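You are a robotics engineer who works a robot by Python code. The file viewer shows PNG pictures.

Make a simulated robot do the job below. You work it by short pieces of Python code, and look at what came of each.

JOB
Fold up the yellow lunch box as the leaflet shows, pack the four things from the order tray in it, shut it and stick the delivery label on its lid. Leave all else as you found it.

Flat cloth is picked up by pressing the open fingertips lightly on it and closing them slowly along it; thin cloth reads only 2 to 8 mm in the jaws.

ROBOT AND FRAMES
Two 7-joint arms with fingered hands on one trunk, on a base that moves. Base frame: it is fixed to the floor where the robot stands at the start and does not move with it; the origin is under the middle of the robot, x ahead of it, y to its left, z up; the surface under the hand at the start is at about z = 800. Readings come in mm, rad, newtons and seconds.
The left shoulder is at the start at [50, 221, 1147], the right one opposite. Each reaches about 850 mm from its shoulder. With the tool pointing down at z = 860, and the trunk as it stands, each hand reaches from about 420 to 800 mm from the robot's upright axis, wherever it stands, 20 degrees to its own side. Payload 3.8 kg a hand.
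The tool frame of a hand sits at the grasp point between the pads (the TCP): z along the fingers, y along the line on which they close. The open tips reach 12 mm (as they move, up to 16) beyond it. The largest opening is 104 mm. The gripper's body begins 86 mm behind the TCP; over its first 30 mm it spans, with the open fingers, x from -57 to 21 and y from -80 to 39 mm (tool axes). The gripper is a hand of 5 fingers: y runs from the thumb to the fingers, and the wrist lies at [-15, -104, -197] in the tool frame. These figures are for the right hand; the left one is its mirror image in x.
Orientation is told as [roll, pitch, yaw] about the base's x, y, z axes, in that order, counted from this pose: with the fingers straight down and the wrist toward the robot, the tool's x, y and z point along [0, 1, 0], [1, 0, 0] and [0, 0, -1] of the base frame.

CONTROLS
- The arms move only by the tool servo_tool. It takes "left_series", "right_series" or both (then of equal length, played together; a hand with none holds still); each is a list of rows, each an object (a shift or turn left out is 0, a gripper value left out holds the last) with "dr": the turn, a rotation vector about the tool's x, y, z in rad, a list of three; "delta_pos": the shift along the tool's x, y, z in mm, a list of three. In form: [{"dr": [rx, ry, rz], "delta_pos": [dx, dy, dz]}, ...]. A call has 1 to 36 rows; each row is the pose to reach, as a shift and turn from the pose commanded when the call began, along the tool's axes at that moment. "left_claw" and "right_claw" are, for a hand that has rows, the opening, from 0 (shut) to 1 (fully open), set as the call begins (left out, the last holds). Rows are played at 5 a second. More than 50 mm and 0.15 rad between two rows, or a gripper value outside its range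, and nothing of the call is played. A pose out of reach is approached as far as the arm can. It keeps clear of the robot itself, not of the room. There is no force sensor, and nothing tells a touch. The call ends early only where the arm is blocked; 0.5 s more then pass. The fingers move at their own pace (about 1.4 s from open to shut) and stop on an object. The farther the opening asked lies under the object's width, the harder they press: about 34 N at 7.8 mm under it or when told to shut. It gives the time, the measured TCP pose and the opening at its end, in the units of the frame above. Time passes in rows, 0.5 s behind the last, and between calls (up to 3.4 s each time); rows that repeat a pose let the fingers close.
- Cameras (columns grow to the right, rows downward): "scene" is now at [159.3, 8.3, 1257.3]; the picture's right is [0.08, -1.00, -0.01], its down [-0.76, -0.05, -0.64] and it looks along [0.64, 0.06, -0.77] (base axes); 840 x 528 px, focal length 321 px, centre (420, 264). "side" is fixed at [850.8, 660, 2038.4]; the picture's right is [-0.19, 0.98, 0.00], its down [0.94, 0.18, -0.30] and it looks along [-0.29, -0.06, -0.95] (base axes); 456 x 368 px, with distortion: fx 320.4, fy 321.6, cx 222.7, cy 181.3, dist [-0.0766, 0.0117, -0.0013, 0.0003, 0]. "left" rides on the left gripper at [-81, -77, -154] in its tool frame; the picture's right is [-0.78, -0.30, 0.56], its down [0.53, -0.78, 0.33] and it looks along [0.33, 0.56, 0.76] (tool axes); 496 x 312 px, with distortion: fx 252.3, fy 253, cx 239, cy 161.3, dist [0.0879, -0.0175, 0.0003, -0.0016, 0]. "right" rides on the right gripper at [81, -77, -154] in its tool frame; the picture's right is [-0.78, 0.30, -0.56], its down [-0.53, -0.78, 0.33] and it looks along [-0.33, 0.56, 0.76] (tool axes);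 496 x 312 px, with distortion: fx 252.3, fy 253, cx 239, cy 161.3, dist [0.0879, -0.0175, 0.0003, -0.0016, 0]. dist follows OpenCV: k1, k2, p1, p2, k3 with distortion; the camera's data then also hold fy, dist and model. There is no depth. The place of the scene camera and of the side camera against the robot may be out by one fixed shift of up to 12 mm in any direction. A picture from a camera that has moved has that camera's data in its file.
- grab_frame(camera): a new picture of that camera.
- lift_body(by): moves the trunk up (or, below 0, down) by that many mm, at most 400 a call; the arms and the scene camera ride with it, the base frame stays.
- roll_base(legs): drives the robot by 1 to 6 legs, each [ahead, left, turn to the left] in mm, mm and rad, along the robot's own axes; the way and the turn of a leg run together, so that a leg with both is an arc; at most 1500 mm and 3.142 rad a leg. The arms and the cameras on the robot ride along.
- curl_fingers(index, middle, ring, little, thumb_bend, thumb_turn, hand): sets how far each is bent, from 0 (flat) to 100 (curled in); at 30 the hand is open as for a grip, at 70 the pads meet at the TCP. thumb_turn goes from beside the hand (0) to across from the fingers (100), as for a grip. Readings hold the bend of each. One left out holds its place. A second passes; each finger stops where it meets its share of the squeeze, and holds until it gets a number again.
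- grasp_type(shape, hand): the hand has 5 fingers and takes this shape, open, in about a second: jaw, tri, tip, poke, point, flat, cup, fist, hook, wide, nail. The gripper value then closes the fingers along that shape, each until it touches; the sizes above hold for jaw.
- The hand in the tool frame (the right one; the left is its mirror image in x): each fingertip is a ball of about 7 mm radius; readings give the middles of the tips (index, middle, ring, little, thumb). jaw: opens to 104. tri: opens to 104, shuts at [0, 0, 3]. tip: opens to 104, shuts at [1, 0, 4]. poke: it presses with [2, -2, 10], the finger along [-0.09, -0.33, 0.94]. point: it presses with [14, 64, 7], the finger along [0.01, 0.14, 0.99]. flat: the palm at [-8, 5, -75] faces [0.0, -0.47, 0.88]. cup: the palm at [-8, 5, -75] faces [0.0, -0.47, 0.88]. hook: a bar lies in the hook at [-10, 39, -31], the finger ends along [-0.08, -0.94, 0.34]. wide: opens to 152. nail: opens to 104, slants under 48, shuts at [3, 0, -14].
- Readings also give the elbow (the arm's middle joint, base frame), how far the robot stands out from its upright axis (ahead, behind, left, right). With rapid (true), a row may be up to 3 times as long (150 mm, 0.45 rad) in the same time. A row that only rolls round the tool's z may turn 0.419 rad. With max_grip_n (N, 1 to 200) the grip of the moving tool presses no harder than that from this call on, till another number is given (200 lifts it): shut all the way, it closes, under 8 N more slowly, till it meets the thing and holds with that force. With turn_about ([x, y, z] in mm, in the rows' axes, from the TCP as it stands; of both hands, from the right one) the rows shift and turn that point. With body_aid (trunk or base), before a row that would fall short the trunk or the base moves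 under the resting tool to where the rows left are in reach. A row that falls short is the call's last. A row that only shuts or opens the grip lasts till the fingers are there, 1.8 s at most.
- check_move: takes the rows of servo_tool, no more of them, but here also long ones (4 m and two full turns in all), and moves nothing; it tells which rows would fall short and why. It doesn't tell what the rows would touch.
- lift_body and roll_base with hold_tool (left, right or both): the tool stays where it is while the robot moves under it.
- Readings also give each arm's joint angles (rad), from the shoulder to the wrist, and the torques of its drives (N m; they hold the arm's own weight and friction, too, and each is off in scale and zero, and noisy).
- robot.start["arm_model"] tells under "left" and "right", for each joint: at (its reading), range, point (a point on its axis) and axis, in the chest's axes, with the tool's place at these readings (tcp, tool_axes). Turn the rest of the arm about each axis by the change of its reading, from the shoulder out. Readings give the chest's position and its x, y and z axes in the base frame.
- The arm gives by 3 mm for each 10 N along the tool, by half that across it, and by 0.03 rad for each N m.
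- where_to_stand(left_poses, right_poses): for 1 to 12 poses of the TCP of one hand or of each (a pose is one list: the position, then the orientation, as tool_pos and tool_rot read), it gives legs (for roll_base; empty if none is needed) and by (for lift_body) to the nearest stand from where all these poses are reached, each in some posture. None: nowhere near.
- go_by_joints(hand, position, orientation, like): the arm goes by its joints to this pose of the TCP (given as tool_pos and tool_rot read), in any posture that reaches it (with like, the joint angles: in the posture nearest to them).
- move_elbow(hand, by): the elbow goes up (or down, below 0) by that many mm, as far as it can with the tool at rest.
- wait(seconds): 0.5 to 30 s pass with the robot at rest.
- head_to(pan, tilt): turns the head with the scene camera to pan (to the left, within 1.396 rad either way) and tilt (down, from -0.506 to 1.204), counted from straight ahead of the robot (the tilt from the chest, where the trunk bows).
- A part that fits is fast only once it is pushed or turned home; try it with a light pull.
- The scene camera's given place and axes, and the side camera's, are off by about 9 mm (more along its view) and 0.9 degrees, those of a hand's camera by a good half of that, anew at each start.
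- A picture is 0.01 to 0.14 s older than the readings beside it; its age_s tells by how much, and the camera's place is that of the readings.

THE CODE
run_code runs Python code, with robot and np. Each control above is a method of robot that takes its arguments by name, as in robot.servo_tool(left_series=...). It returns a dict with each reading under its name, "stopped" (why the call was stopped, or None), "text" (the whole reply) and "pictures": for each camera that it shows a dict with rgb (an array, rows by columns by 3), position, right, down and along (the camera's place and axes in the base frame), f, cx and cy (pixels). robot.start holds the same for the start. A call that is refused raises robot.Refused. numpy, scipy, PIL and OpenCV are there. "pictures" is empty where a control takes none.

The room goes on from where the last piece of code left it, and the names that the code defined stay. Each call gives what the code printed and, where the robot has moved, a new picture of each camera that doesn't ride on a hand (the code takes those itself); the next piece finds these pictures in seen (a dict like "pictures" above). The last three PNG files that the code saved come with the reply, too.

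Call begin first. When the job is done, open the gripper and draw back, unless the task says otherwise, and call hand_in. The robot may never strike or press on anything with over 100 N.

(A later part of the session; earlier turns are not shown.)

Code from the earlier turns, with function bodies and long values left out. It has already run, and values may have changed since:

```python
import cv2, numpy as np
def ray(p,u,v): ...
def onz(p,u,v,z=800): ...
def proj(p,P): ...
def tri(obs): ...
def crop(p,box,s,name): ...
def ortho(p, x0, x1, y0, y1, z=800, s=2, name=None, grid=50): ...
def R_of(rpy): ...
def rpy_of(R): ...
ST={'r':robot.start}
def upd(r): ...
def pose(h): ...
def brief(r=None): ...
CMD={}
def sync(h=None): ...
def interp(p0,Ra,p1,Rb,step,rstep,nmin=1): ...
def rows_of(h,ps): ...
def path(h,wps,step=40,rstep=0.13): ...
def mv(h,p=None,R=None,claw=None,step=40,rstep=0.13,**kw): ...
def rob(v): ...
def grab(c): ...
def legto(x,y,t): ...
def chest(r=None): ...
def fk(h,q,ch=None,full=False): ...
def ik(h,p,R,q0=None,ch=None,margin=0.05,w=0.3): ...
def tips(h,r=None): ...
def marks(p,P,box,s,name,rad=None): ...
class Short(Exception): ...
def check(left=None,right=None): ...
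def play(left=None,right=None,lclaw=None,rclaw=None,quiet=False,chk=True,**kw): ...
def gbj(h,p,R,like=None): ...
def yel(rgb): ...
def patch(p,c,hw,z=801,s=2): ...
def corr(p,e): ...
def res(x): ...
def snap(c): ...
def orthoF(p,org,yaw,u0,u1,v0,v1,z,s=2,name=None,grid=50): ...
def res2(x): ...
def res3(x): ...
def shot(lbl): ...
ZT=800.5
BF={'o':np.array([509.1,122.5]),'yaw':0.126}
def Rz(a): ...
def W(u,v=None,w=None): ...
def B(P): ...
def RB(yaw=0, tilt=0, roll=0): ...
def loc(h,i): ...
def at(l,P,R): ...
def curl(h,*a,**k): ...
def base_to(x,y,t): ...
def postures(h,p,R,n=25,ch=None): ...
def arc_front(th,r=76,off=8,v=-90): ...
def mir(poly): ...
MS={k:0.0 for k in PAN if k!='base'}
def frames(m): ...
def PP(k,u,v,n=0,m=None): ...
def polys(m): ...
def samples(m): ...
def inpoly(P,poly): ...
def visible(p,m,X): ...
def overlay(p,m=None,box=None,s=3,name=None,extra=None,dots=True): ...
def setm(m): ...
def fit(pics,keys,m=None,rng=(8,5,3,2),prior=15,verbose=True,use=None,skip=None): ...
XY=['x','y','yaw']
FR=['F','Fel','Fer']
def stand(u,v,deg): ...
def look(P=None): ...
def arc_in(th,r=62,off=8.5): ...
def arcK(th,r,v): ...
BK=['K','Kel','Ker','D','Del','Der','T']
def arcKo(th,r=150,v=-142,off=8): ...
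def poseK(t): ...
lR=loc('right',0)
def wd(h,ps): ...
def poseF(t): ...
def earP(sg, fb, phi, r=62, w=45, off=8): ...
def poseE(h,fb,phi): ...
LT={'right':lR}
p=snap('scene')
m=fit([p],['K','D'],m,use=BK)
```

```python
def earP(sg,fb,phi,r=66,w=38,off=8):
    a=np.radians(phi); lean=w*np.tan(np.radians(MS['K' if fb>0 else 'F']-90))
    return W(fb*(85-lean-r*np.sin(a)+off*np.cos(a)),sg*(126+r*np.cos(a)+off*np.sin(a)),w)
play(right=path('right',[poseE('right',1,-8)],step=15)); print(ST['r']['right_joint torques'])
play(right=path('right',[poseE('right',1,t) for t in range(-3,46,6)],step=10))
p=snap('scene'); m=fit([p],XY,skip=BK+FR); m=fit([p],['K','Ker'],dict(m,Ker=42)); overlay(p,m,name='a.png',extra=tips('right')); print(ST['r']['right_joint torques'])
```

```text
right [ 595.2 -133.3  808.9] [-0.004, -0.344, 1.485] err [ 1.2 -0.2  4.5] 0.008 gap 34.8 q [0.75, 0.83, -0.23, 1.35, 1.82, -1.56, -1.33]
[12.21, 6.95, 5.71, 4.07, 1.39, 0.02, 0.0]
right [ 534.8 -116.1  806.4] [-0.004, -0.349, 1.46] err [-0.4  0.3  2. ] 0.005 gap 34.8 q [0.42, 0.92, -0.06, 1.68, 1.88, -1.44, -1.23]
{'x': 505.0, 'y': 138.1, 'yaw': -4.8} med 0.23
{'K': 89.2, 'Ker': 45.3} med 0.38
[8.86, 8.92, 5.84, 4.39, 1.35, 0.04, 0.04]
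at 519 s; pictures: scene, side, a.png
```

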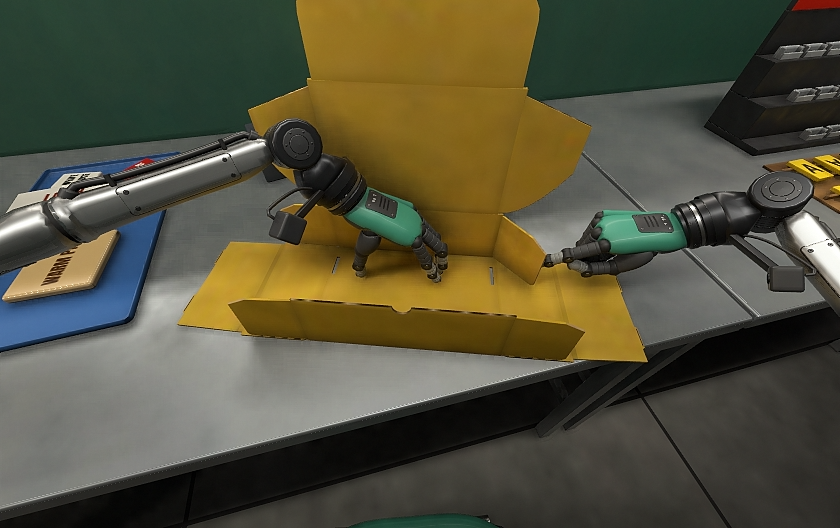

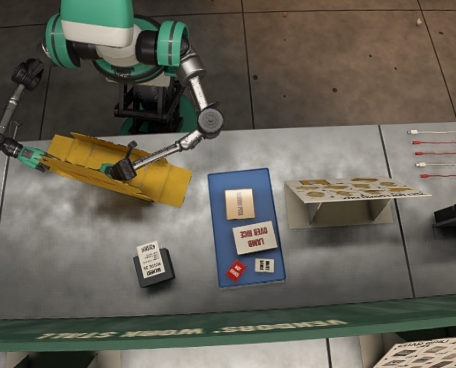

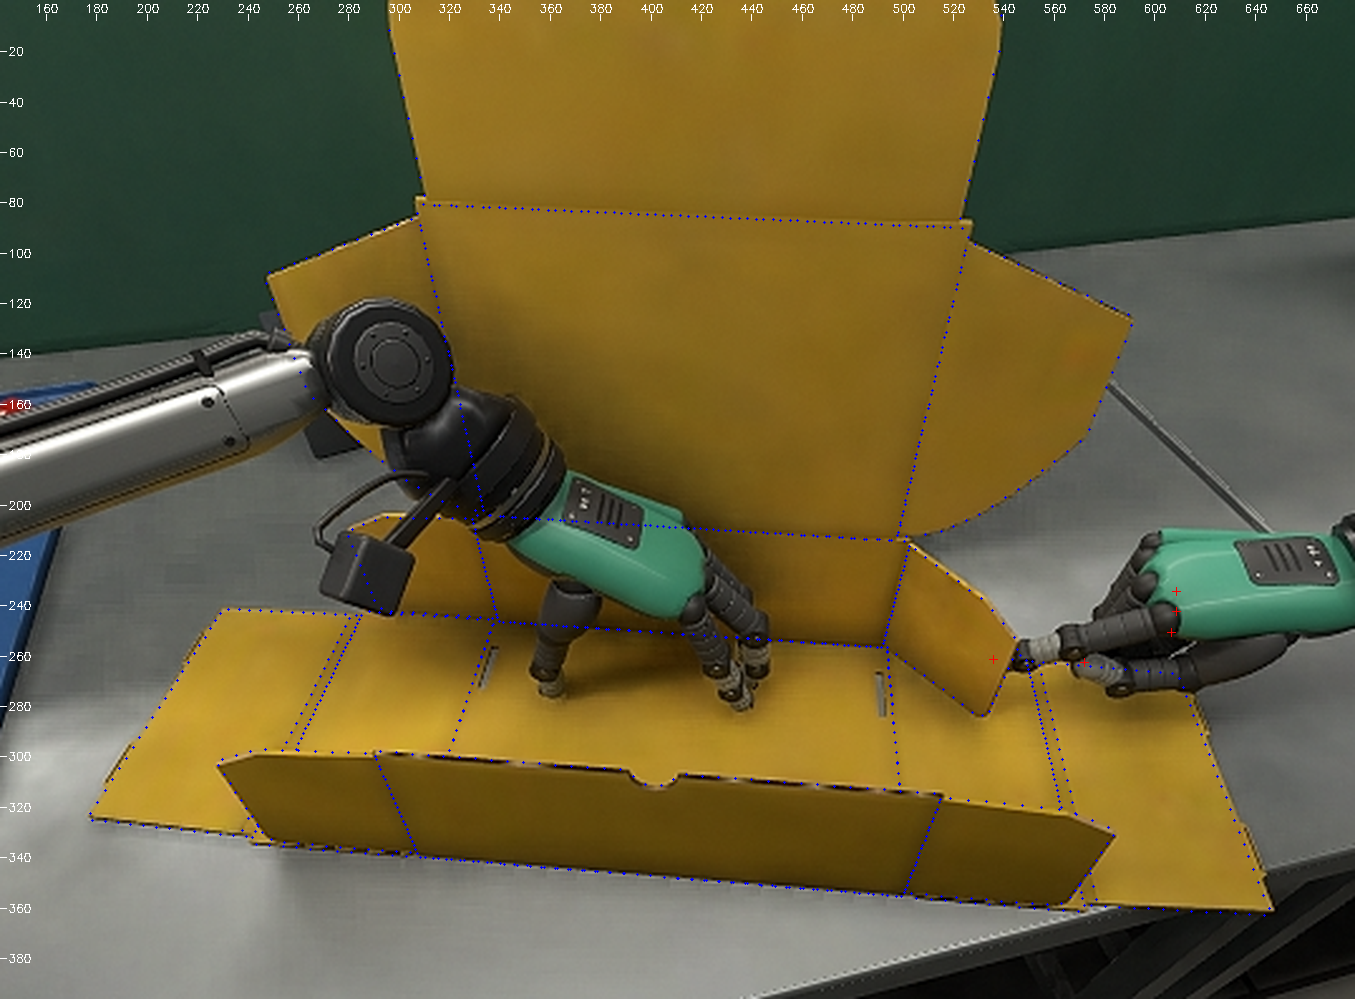

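```python
setm(m)
def measure(keys,guess={},pics=None,name='a.png',rng=(8,4,2),cam=('scene',)):
    P=pics or [snap(c) for c in cam]
    m=fit(P,XY,dict(MS,**guess),use=['base','Ol','Or','Il','Ir','Sl','Sr'] if MS['Ol']<5 and MS['Or']<5 else None); m=fit(P,keys,m,rng=rng); setm(m)
    if name: overlay(P[0],m,name=name)
    return P
play(right=path('right',[poseE('right',1,t) for t in range(54,127,6)],step=10)); print(ST['r']['right_joint torques'],ST['r']['right_elbow'])
measure(['K','Ker'],{'Ker':124})
play(right=path('right',[poseE('right',1,t) for t in range(120,69,-8)],step=12))
measure(['K','Ker'],{'Ker':88},name='b.png',rng=(12,6,3,2));
```

```text
right [505.3 -25.5 805.6] [-0.002, -0.349, 1.176] err [1.3 1.6 1.2] 0.003 gap 34.6 q [0.17, 0.93, -0.03, 2.11, 1.59, -1.02, -0.76]
[7.61, 6.45, 5.64, 3.75, 0.94, 0.64, 0.03] [165.0, -325.0, 896.7]
{'x': 505.1, 'y': 138.0, 'yaw': -4.8} med 0.05
{'K': 87.7, 'Ker': 125.8} med 0.32
right [515.2 -90.6 805.5] [-0.002, -0.349, 1.397] err [ 1.1 -0.5  1.1] 0.005 gap 34.5 q [0.28, 0.94, 0.0, 1.85, 1.85, -1.31, -1.12]
{'x': 505.1, 'y': 137.9, 'yaw': -4.8} med 0.04
{'K': 87.2, 'Ker': 93.0} med 0.38
at 529 s; pictures: scene, side, a.png, b.png
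```

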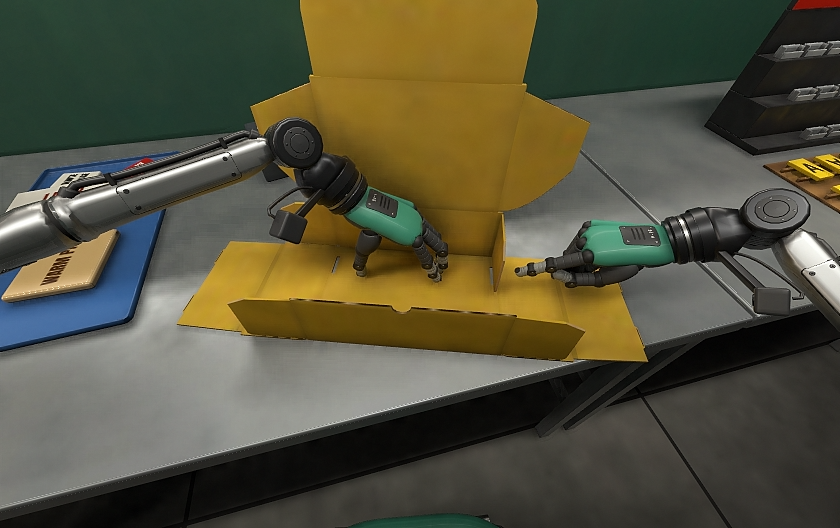

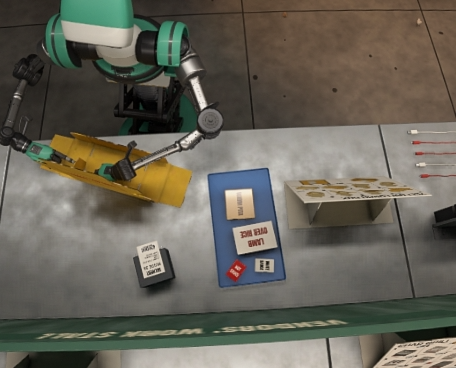

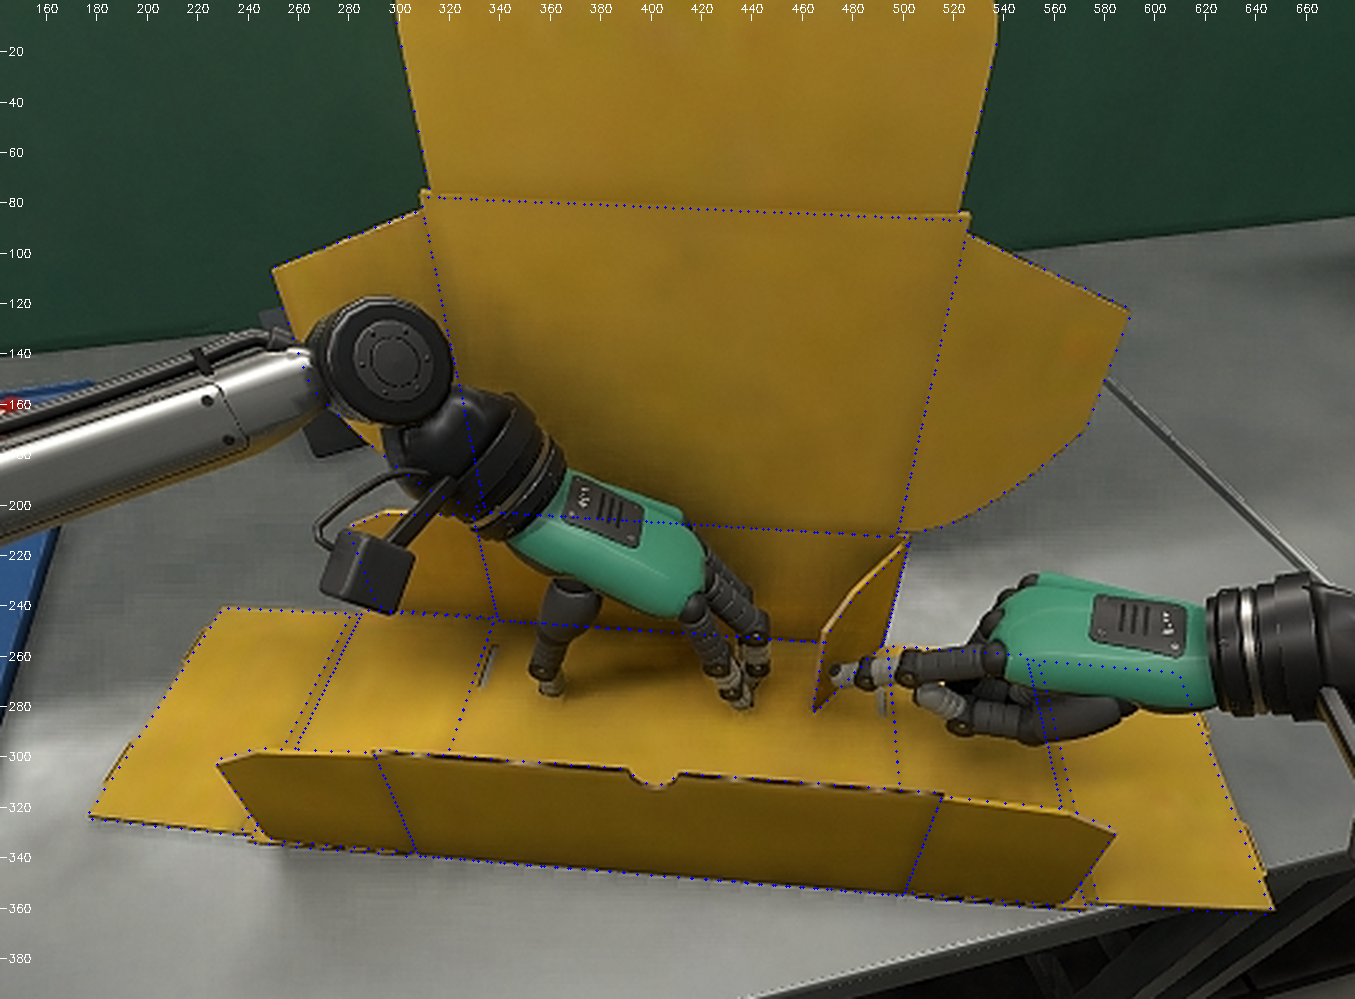

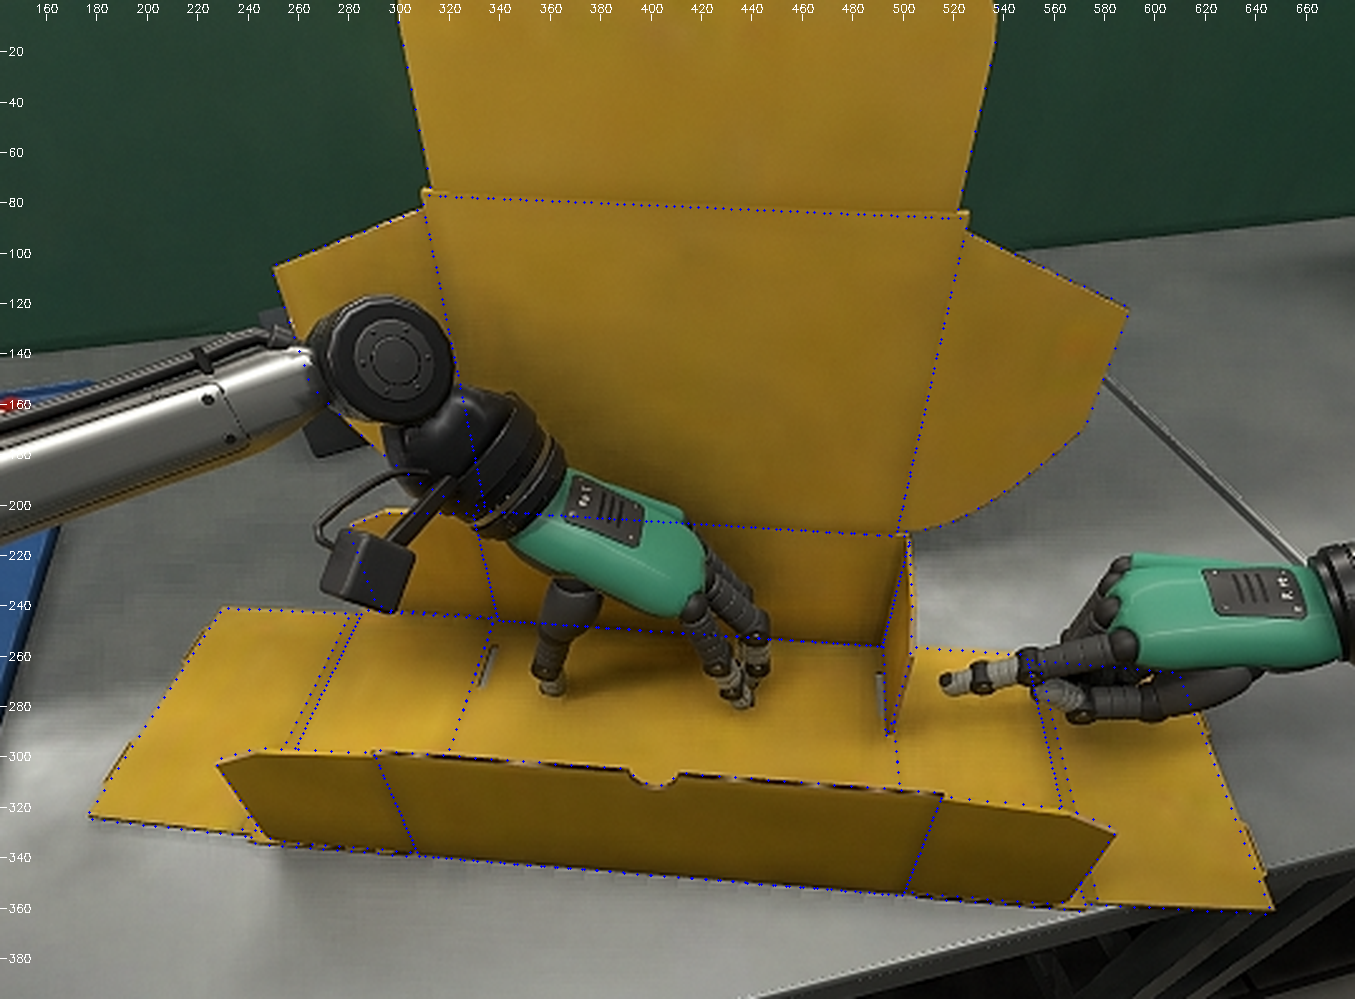

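```python
play(right=path('right',[at(lR,W(10,-235,50),RB(85,20))],step=20),quiet=True)
mv('left',CMD['left'][0]+[0,0,12],step=6,quiet=True)
mv('left',W(-45,20,17),step=15,quiet=True)
for u in (-56,-63):
    mv('left',W(u,20,15),step=5,quiet=True); measure(['K','F','Ker'],name=None)
play(right=path('right',[at(lR,W(-105,-235,45),RB(72,20)),poseE('right',-1,-9)],step=20)); print(ST['r']['right_elbow'])
measure(['K','F','Ker']);
```

```text
{'x': 505.1, 'y': 137.3, 'yaw': -4.7} med 0.37
{'K': 87.2, 'F': 90.2, 'Ker': 93.2} med 0.35
{'x': 505.2, 'y': 137.0, 'yaw': -4.7} med 0.39
{'K': 87.3, 'F': 87.0, 'Ker': 93.4} med 0.39
right [ 354.3 -109.3  802.4] [0.005, -0.35, 1.003] err [ 2.  -0.8 -2. ] 0.007 gap 34.5 q [-0.64, 0.41, 0.75, 2.51, 1.66, -1.25, -1.01]
[-45.3, -244.9, 889.1]
{'x': 505.1, 'y': 136.6, 'yaw': -4.7} med 0.36
{'K': 87.2, 'F': 86.1, 'Ker': 92.7} med 0.4
at 540 s; pictures: scene, side, a.png
```

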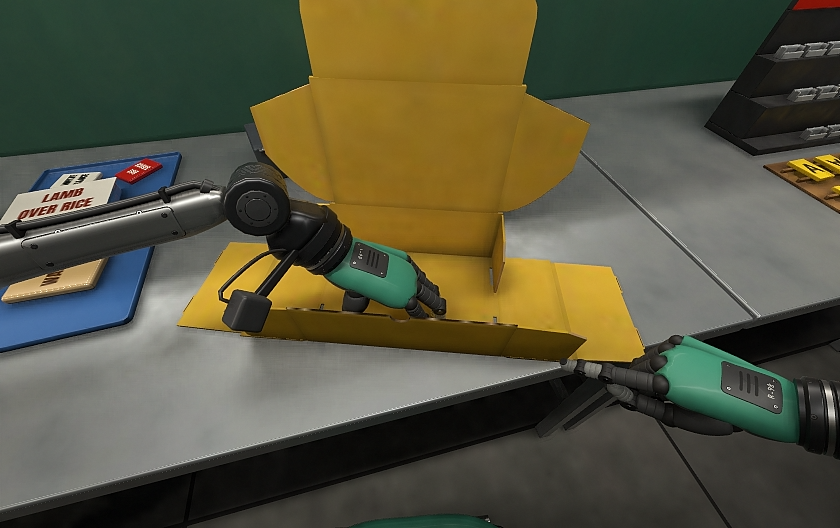

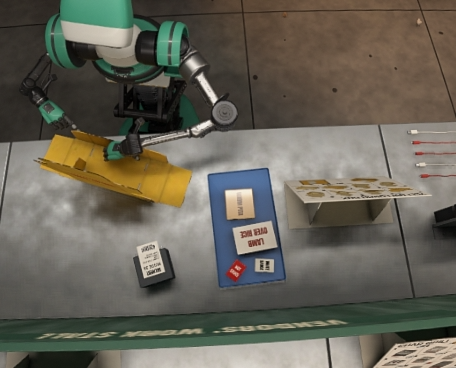

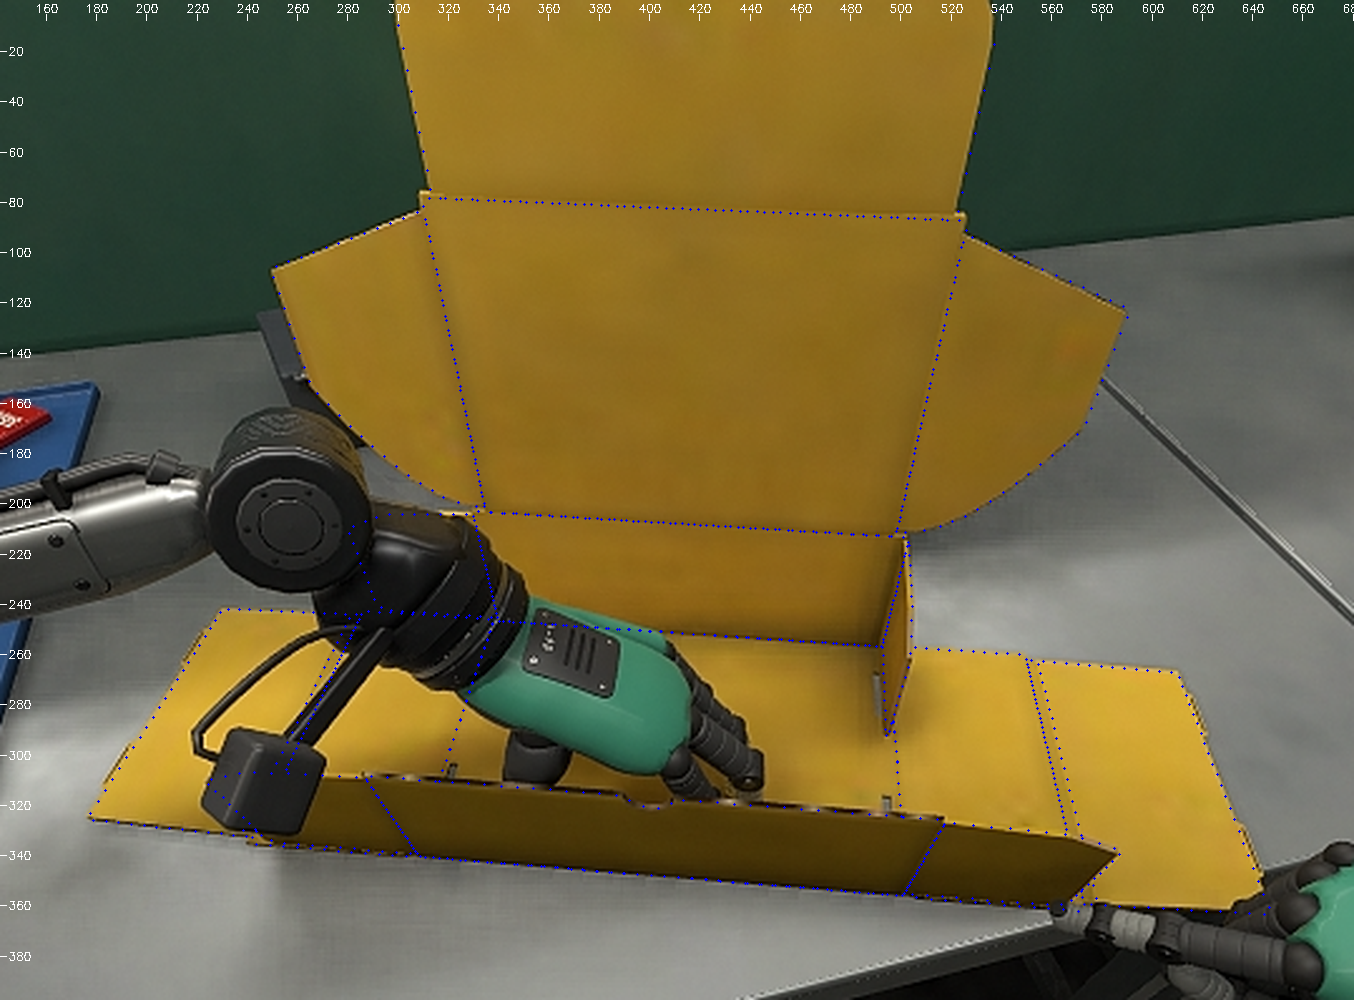

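```python
mv('left',[*CMD['left'][0][:2],ZT+6],step=5); print(B(tips('left'))[:,2])
play(right=path('right',[poseE('right',-1,t) for t in range(-3,52,6)],step=10)); print(ST['r']['right_joint torques'])
measure(['F','Fer'],{'Fer':48})
assert MS['Fer']>40
play(right=path('right',[poseE('right',-1,t) for t in list(range(59,126,6))],step=10)); print(ST['r']['right_joint torques'],ST['r']['right_elbow'])
measure(['F','Fer'],{'Fer':124})
play(right=path('right',[poseE('right',-1,t) for t in range(118,69,-8)],step=12))
measure(['F','Fer','Ker'],{'Fer':90},name='b.png',rng=(12,6,3,2));
```

```text
left [443.4 162.2 812.7] [0.007, -0.024, -1.613] err [-0.6 -0.2  6.2] 0.026 gap 101.7 q [1.52, 0.82, -1.46, 2.03, 1.7, -0.98, -0.59]
[10.6 11.1 13.8 33.3  9.5]
right [ 428.4 -102.8  805.3] [-0.004, -0.346, 1.146] err [ 1.1 -0.6  0.9] 0.006 gap 34.1 q [-0.33, 0.73, 0.53, 2.27, 1.69, -1.23, -0.96]
[3.54, 6.86, 4.87, 4.6, 1.2, 0.62, 0.11]
{'x': 505.3, 'y': 137.9, 'yaw': -4.7} med 0.24
{'F': 85.7, 'Fer': 48.7} med 0.28
right [465.3 -24.  805.2] [-0.004, -0.35, 1.402] err [1.2 2.4 0.8] 0.004 gap 34.4 q [0.14, 0.86, 0.03, 2.11, 1.7, -1.23, -0.96]
[6.24, 6.05, 5.09, 4.45, 1.24, 0.55, 0.04] [156.2, -314.1, 880.2]
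{'x': 505.1, 'y': 137.5, 'yaw': -4.8} med 0.34
{'F': 85.8, 'Fer': 128.9} med 0.39
right [444.5 -84.9 803.8] [-0.005, -0.353, 1.205] err [-1.   1.  -0.6] 0.008 gap 34.5 q [-0.22, 0.81, 0.4, 2.21, 1.71, -1.2, -0.96]
{'x': 505.3, 'y': 138.1, 'yaw': -4.7} med 0.3
{'F': 85.4, 'Fer': 91.7, 'Ker': 91.3} med 0.38
at 553 s; pictures: scene, side, a.png, b.png
```

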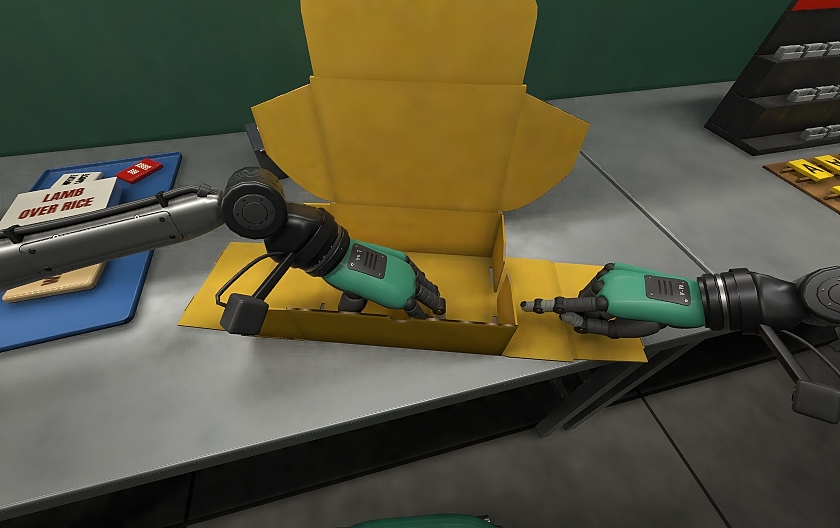

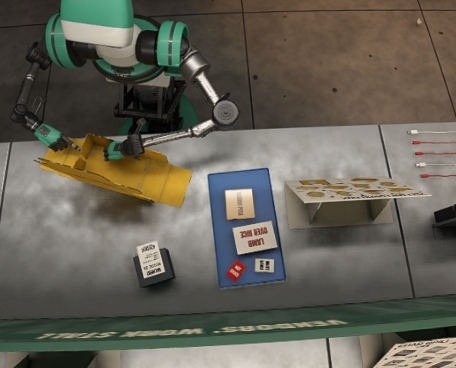

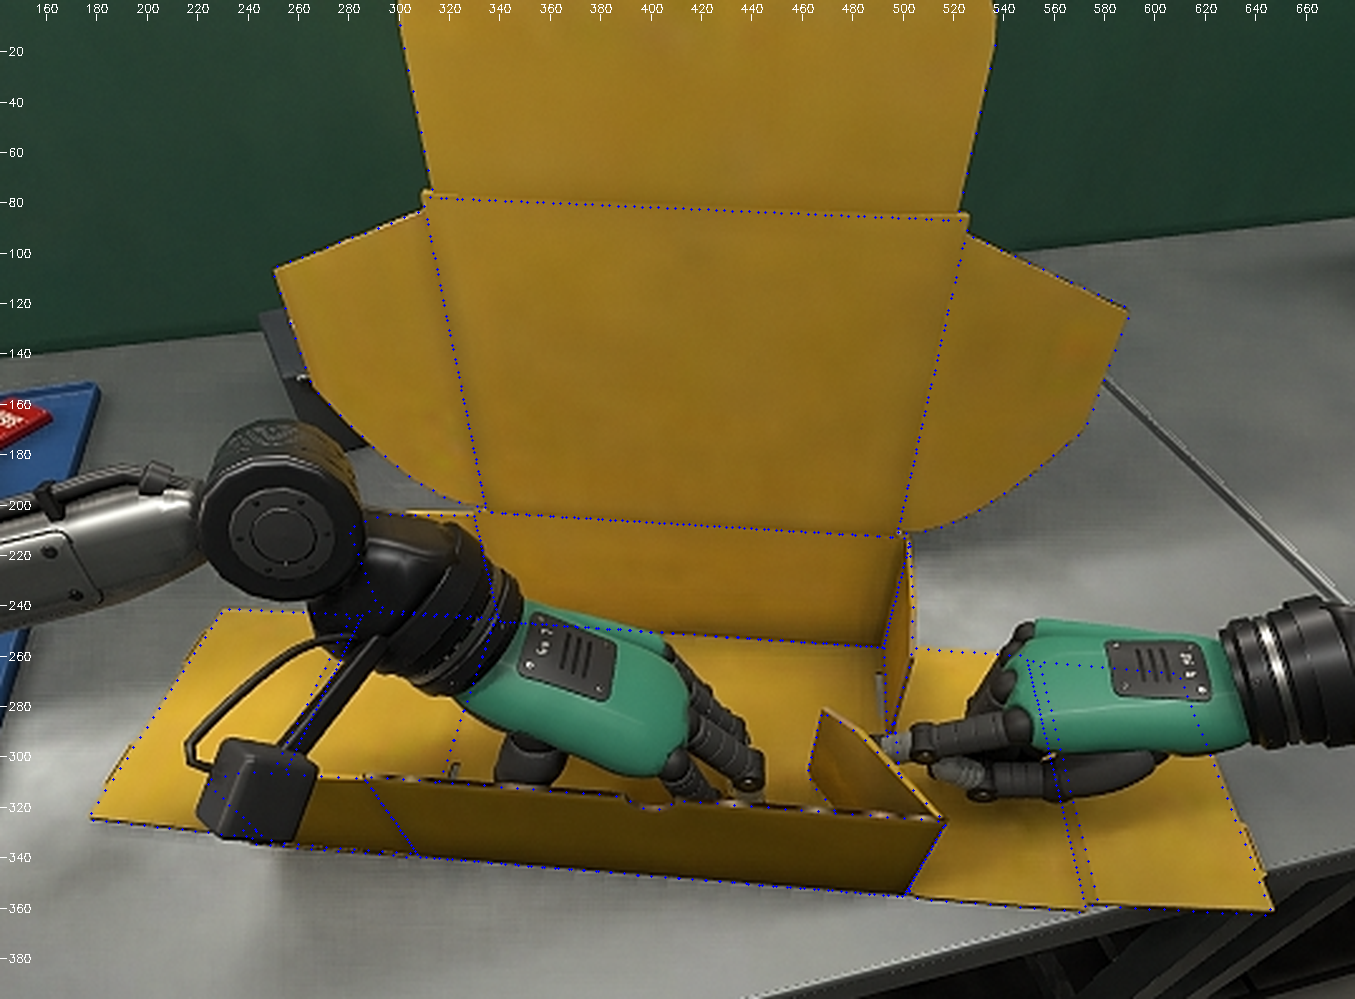

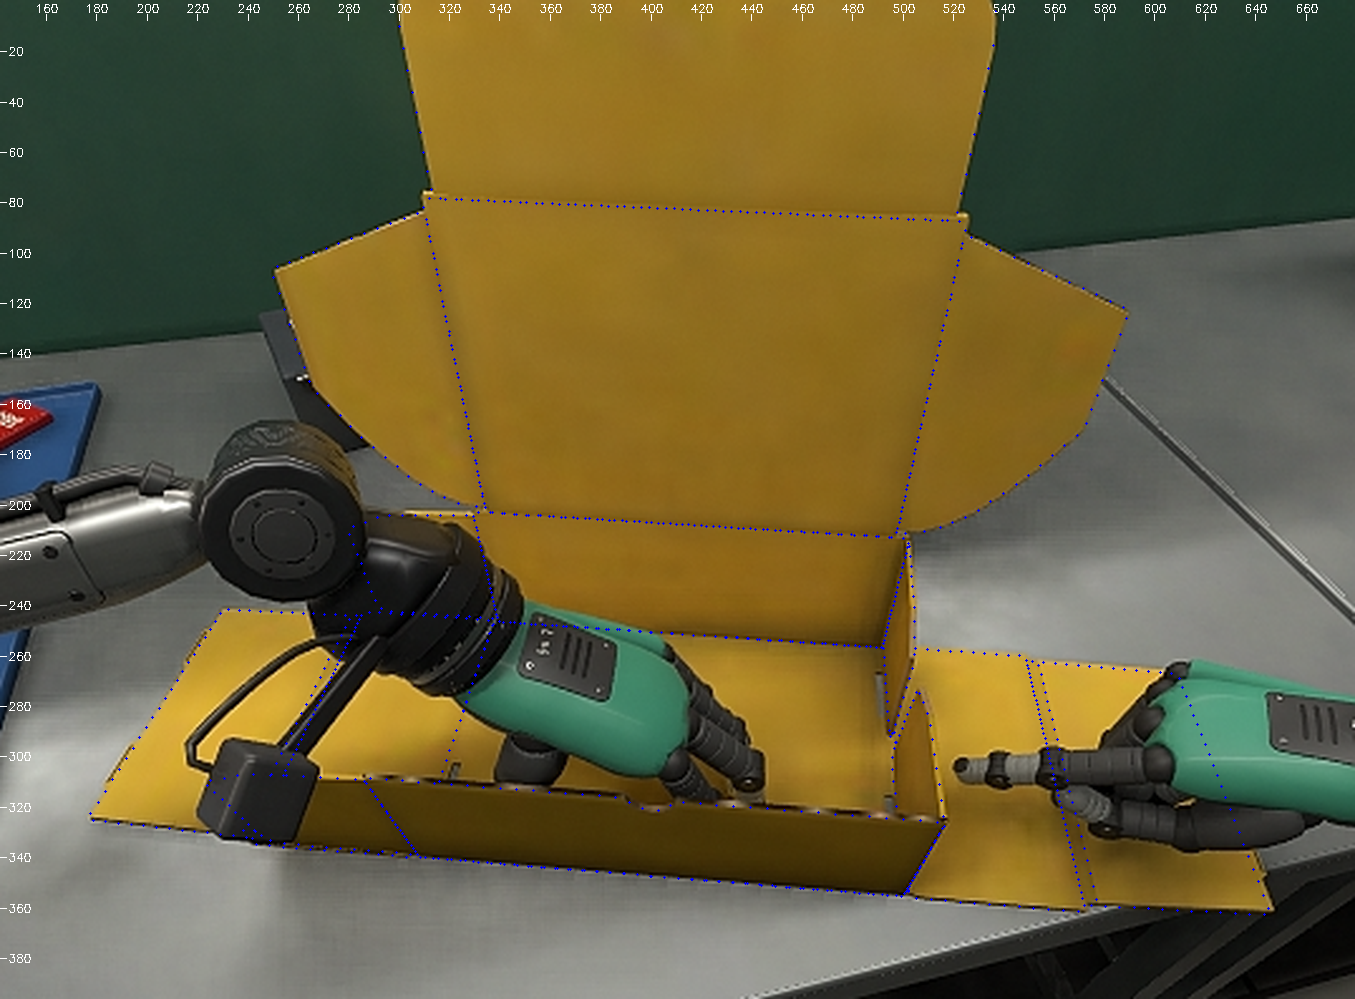

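```python
mv('left',CMD['left'][0]+[0,0,12],step=6,quiet=True); mv('left',W(-40,20,25),step=10,quiet=True)
play(left=path('left',[W(-40,20,130),W(-40,230,150)]),right=path('right',[at(lR,W(-20,-200,60),RB(75,20)),(W(-20,-230,150),RB(85,0))]))
upd(robot.grasp_type(shape='jaw',hand='right'))
curl('left',10,100,100,100,100,100)
play(right=path('right',[(W(-15,-15,140),RB(88)),W(-15,-15,30)]),rclaw=1.0)
mv('right',W(-15,-15,15),step=10,quiet=True); mv('right',W(-15,-15,6),step=5); print(B(tips('right'))[:,2])
measure(['F','K','Fer','Ker'],name=None)
def drag(h,dxy,ddeg,step=8):
    p,R=CMD[h]; c=np.r_[BF['o'],0]; n=int(max(np.linalg.norm(dxy)/step,abs(ddeg)/2.5,1))+1
    ps=[]
    for i in range(1,n+1):
        Q=Rz(np.radians(ddeg*i/n)); ps.append((c+Q@(p-c)+np.r_[dxy,0]*i/n,Q@R))
    play(**{h:ps}); setm(dict(MS,x=MS['x']+dxy[0],y=MS['y']+dxy[1],yaw=MS['yaw']+ddeg))
drag('right',np.array([5,-30.]),15)
p=snap('scene'); m=fit([p],XY,rng=(20,12,6,3,2)); setm(m); measure(['F','K','Fer','Ker'],pics=[p]);
```

```text
left [480.6 372.1 947. ] [-0.001, -0.001, -1.614] err [-3.9  1.5 -3.5] 0.005 gap 102.8 q [1.62, 1.19, -1.16, 1.82, 2.12, -1.49, -1.01]
right [465.4 -86.9 950.5] [-0.001, 0.001, 1.4] err [-1.   2.6  0. ] 0.002 gap 34.5 q [0.79, 1.29, -0.23, 2.12, 1.93, -1.46, -0.61]
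left [11.0, 100.0, 100.0, 100.0, 100.0, 93.0] [[-9.7, 82.5, -11.3], [8.5, -7.1, -58.1], [25.0, -8.9, -63.0], [35.6, -10.7, -67.1], [-11.0, 36.1, -34.3]]
right [485.8 127.4 830.8] [0.002, 0.006, 1.453] err [-3.3  3.   0.3] 0.006 gap 96.2 q [1.03, 0.66, -0.85, 2.02, 1.29, -1.35, -0.32]
right [488.6 126.3 812.7] [-0.008, -0.021, 1.453] err [-0.5  1.9  6.2] 0.022 gap 95.2 q [0.98, 0.68, -0.85, 2.0, 1.28, -1.29, -0.37]
[10.8 10.9 13.8 32.1 10.1]
{'x': 504.9, 'y': 136.8, 'yaw': -4.7} med 0.2
{'F': 86.4, 'K': 87.1, 'Fer': 92.8, 'Ker': 96.0} med 0.38
right [496.2  93.3 812.6] [-0.003, -0.014, 1.709] err [-1.7  2.6  6.1] 0.016 gap 91.8 q [1.01, 0.7, -0.82, 1.89, 1.5, -1.39, -0.72]
{'x': 505.2, 'y': 136.8, 'yaw': -4.6} med 0.42
{'x': 505.1, 'y': 136.1, 'yaw': -4.7} med 0.31
{'F': 86.6, 'K': 87.1, 'Fer': 93.0, 'Ker': 92.3} med 0.41
at 575 s; pictures: scene, side, a.png
```

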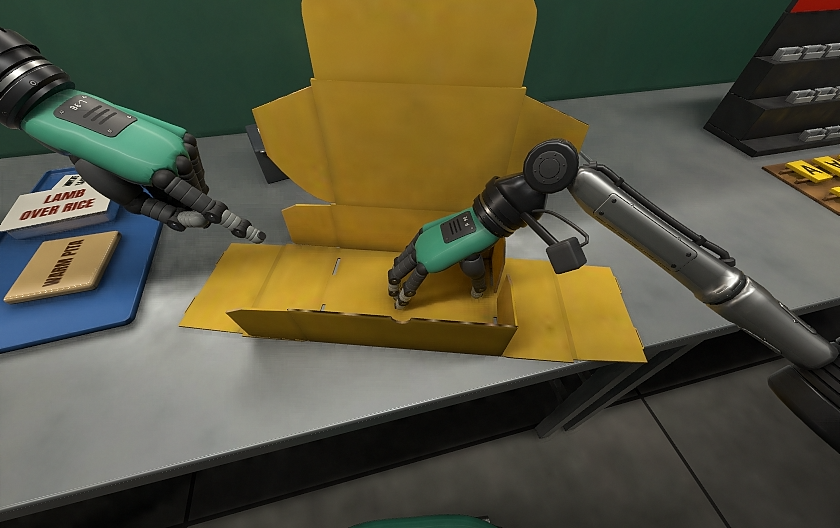

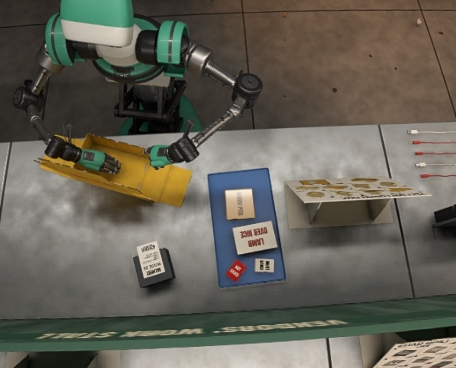

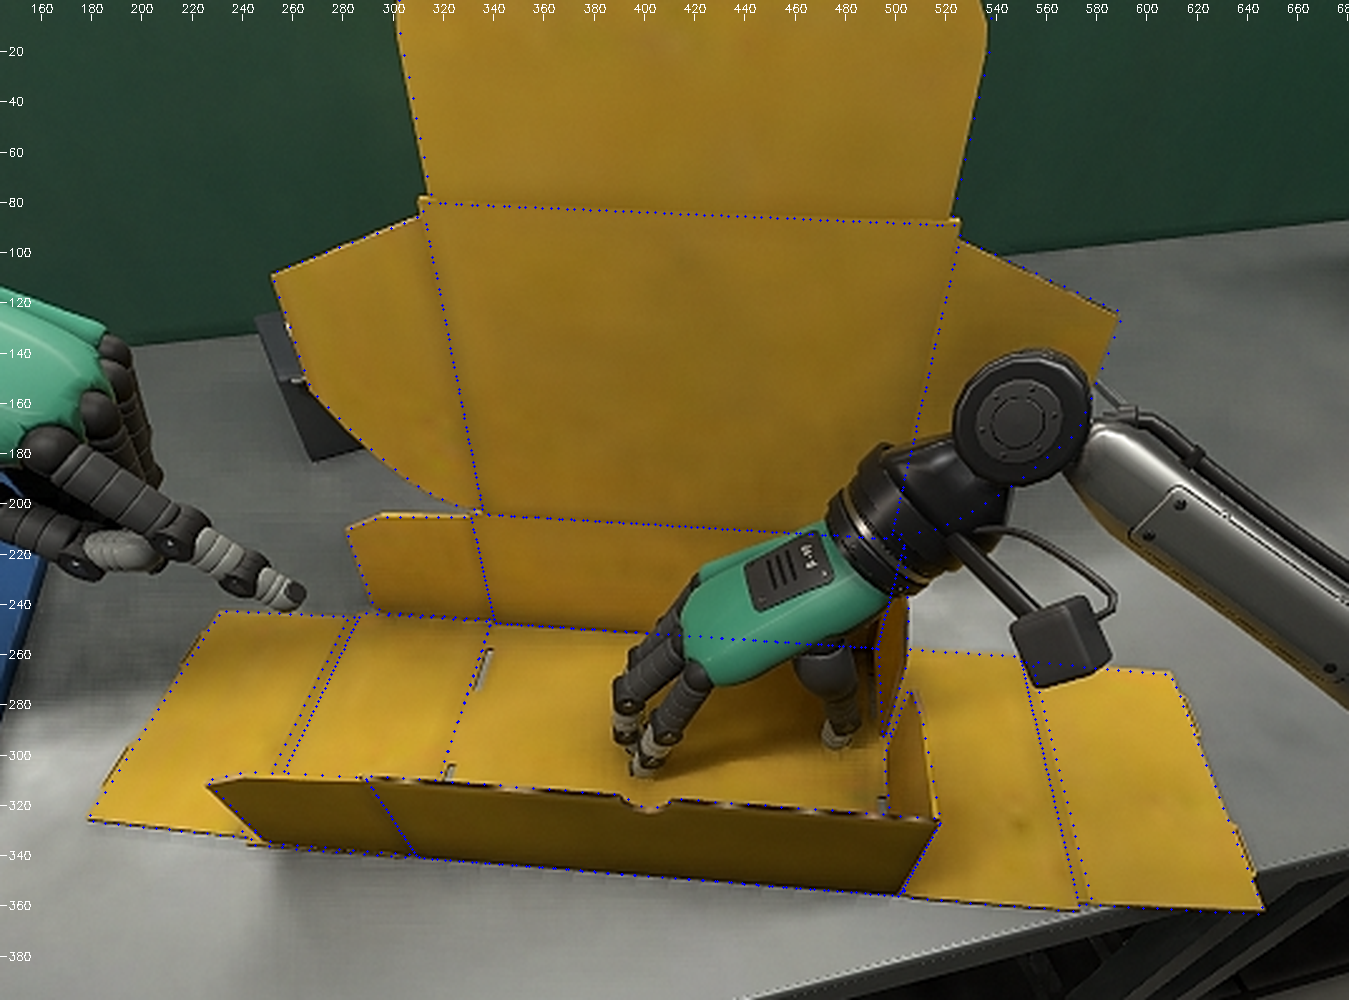

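```python
mv('right',CMD['right'][0]+[0,0,12],step=6,quiet=True)
mv('right',W(10,-20,18),RB(88),step=10,quiet=True)
mv('right',W(31,-20,15),step=6,quiet=True)
lL=LT['left']=loc('left',0)
play(left=path('left',[at(lL,W(20,250,100),RB(-88,15)),at(lL,W(108,240,50),RB(-88,20)),poseE('left',1,-9)],step=25)); print(ST['r']['left_elbow'])
mv('right',[*CMD['right'][0][:2],ZT+6],step=5)
measure(['F','K','Kel'],name=None)
play(left=path('left',[poseE('left',1,t) for t in range(-3,52,6)],step=10)); print(ST['r']['left_joint torques'])
measure(['K','Kel'],{'Kel':48});
```

```text
Traceback (most recent call last):
  File "code66", line 6, in <module>
    play(left=path('left',[at(lL,W(20,250,100),RB(-88,15)),at(lL,W(108,240,50),RB(-88,20)),poseE('left',1,-9)],step=25)); print(ST['r']['left_elbow'])
    ~~~~^^^^^^^^^^^^^^^^^^^^^^^^^^^^^^^^^^^^^^^^^^^^^^^^^^^^^^^^^^^^^^^^^^^^^^^^^^^^^^^^^^^^^^^^^^^^^^^^^^^^^^^^^^^^^^^^
  File "code14", line 16, in play
    if not ok: raise Short('CHECK: '+t)
               ^^^^^^^^^^^^^^^^^^^^^^^^
Short: CHECK: left hand would fall short: row 11, 12 (row 11: the arm is stretched; short by 12.0 mm and 0.0 rad; another posture of the arm reaches the last pose; with body_aid the robot looks for a place from which the rows are in reach)
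at 581 s; pictures: scene, side
```

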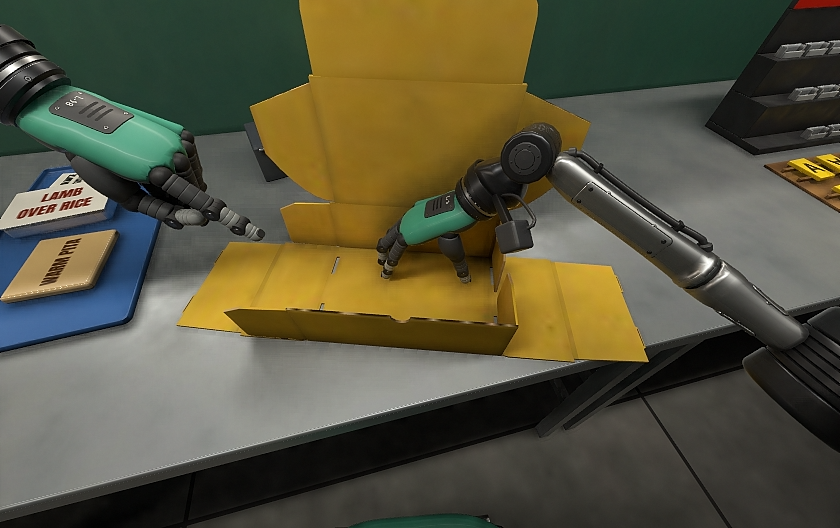

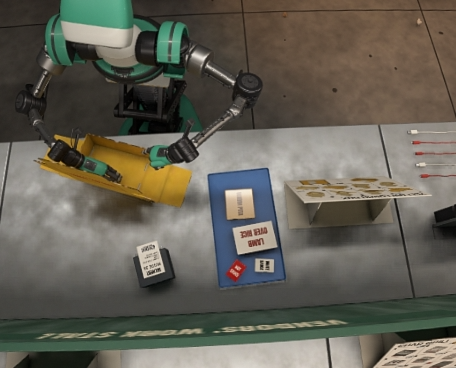

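```python
def base_hold(x,y,t,hold='both'):
    x0,y0,t0=ST['r']['robot x, y, heading']; c,s_=np.cos(t0),np.sin(t0)
    upd(robot.roll_base(legs=[[float(c*(x-x0)+s_*(y-y0)),float(-s_*(x-x0)+c*(y-y0)),0.],[0.,0.,float(t-t0)]],hold_tool=hold)); sync(); print('base',ST['r']['robot x, y, heading'],ST['r']['stopped'])
mv('right',W(15,-20,30),step=10,quiet=True)
base_hold(35,160,-0.15); look(W(0,0,60)); measure(['F','K','Kel'],name=None)
mv('right',W(31,-20,15),RB(88),step=6,quiet=True)
play(left=path('left',[at(lL,W(20,250,100),RB(-88,15)),at(lL,W(108,240,50),RB(-88,20)),poseE('left',1,-9)],step=25)); print(ST['r']['left_elbow'])
mv('right',[*CMD['right'][0][:2],ZT+6],step=5)
measure(['F','K','Kel'],name=None)
play(left=path('left',[poseE('left',1,t) for t in range(-3,52,6)],step=10)); print(ST['r']['left_joint torques'])
measure(['K','Kel'],{'Kel':48});
```

```text
base [32.3, 163.6, -0.142] None
{'x': 504.9, 'y': 136.9, 'yaw': -4.6} med 0.28
{'F': 86.4, 'K': 87.2, 'Kel': -0.2} med 0.39
left [640.  392.9 800.6] [0.0, -0.348, -1.652] err [-0.2  1.   1.4] 0.001 gap 38.2 q [1.39, 0.98, -1.26, 1.0, 2.4, -1.45, -1.67]
[342.3, 570.4, 1005.3]
right [533.3 115.3 812.4] [-0.005, -0.019, 1.45] err [-0.9  0.9  5.9] 0.020 gap 101.3 q [1.15, 0.42, -0.92, 1.63, 1.38, -1.36, -0.65]
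{'x': 504.8, 'y': 137.0, 'yaw': -4.6} med 0.23
{'F': 86.4, 'K': 87.0, 'Kel': 0.3} med 0.38
left [571.5 384.2 797.9] [0.001, -0.352, -1.624] err [-0.9  2.7 -1.3] 0.004 gap 46.2 q [1.28, 1.26, -1.26, 1.45, 2.47, -1.23, -1.61]
[9.5, 5.7, 5.0, 1.1, 0.93, -0.1, 0.0]
{'x': 504.9, 'y': 136.4, 'yaw': -4.6} med 0.33
{'K': 89.7, 'Kel': 57.6} med 0.43
at 595 s; pictures: scene, side, a.png
```

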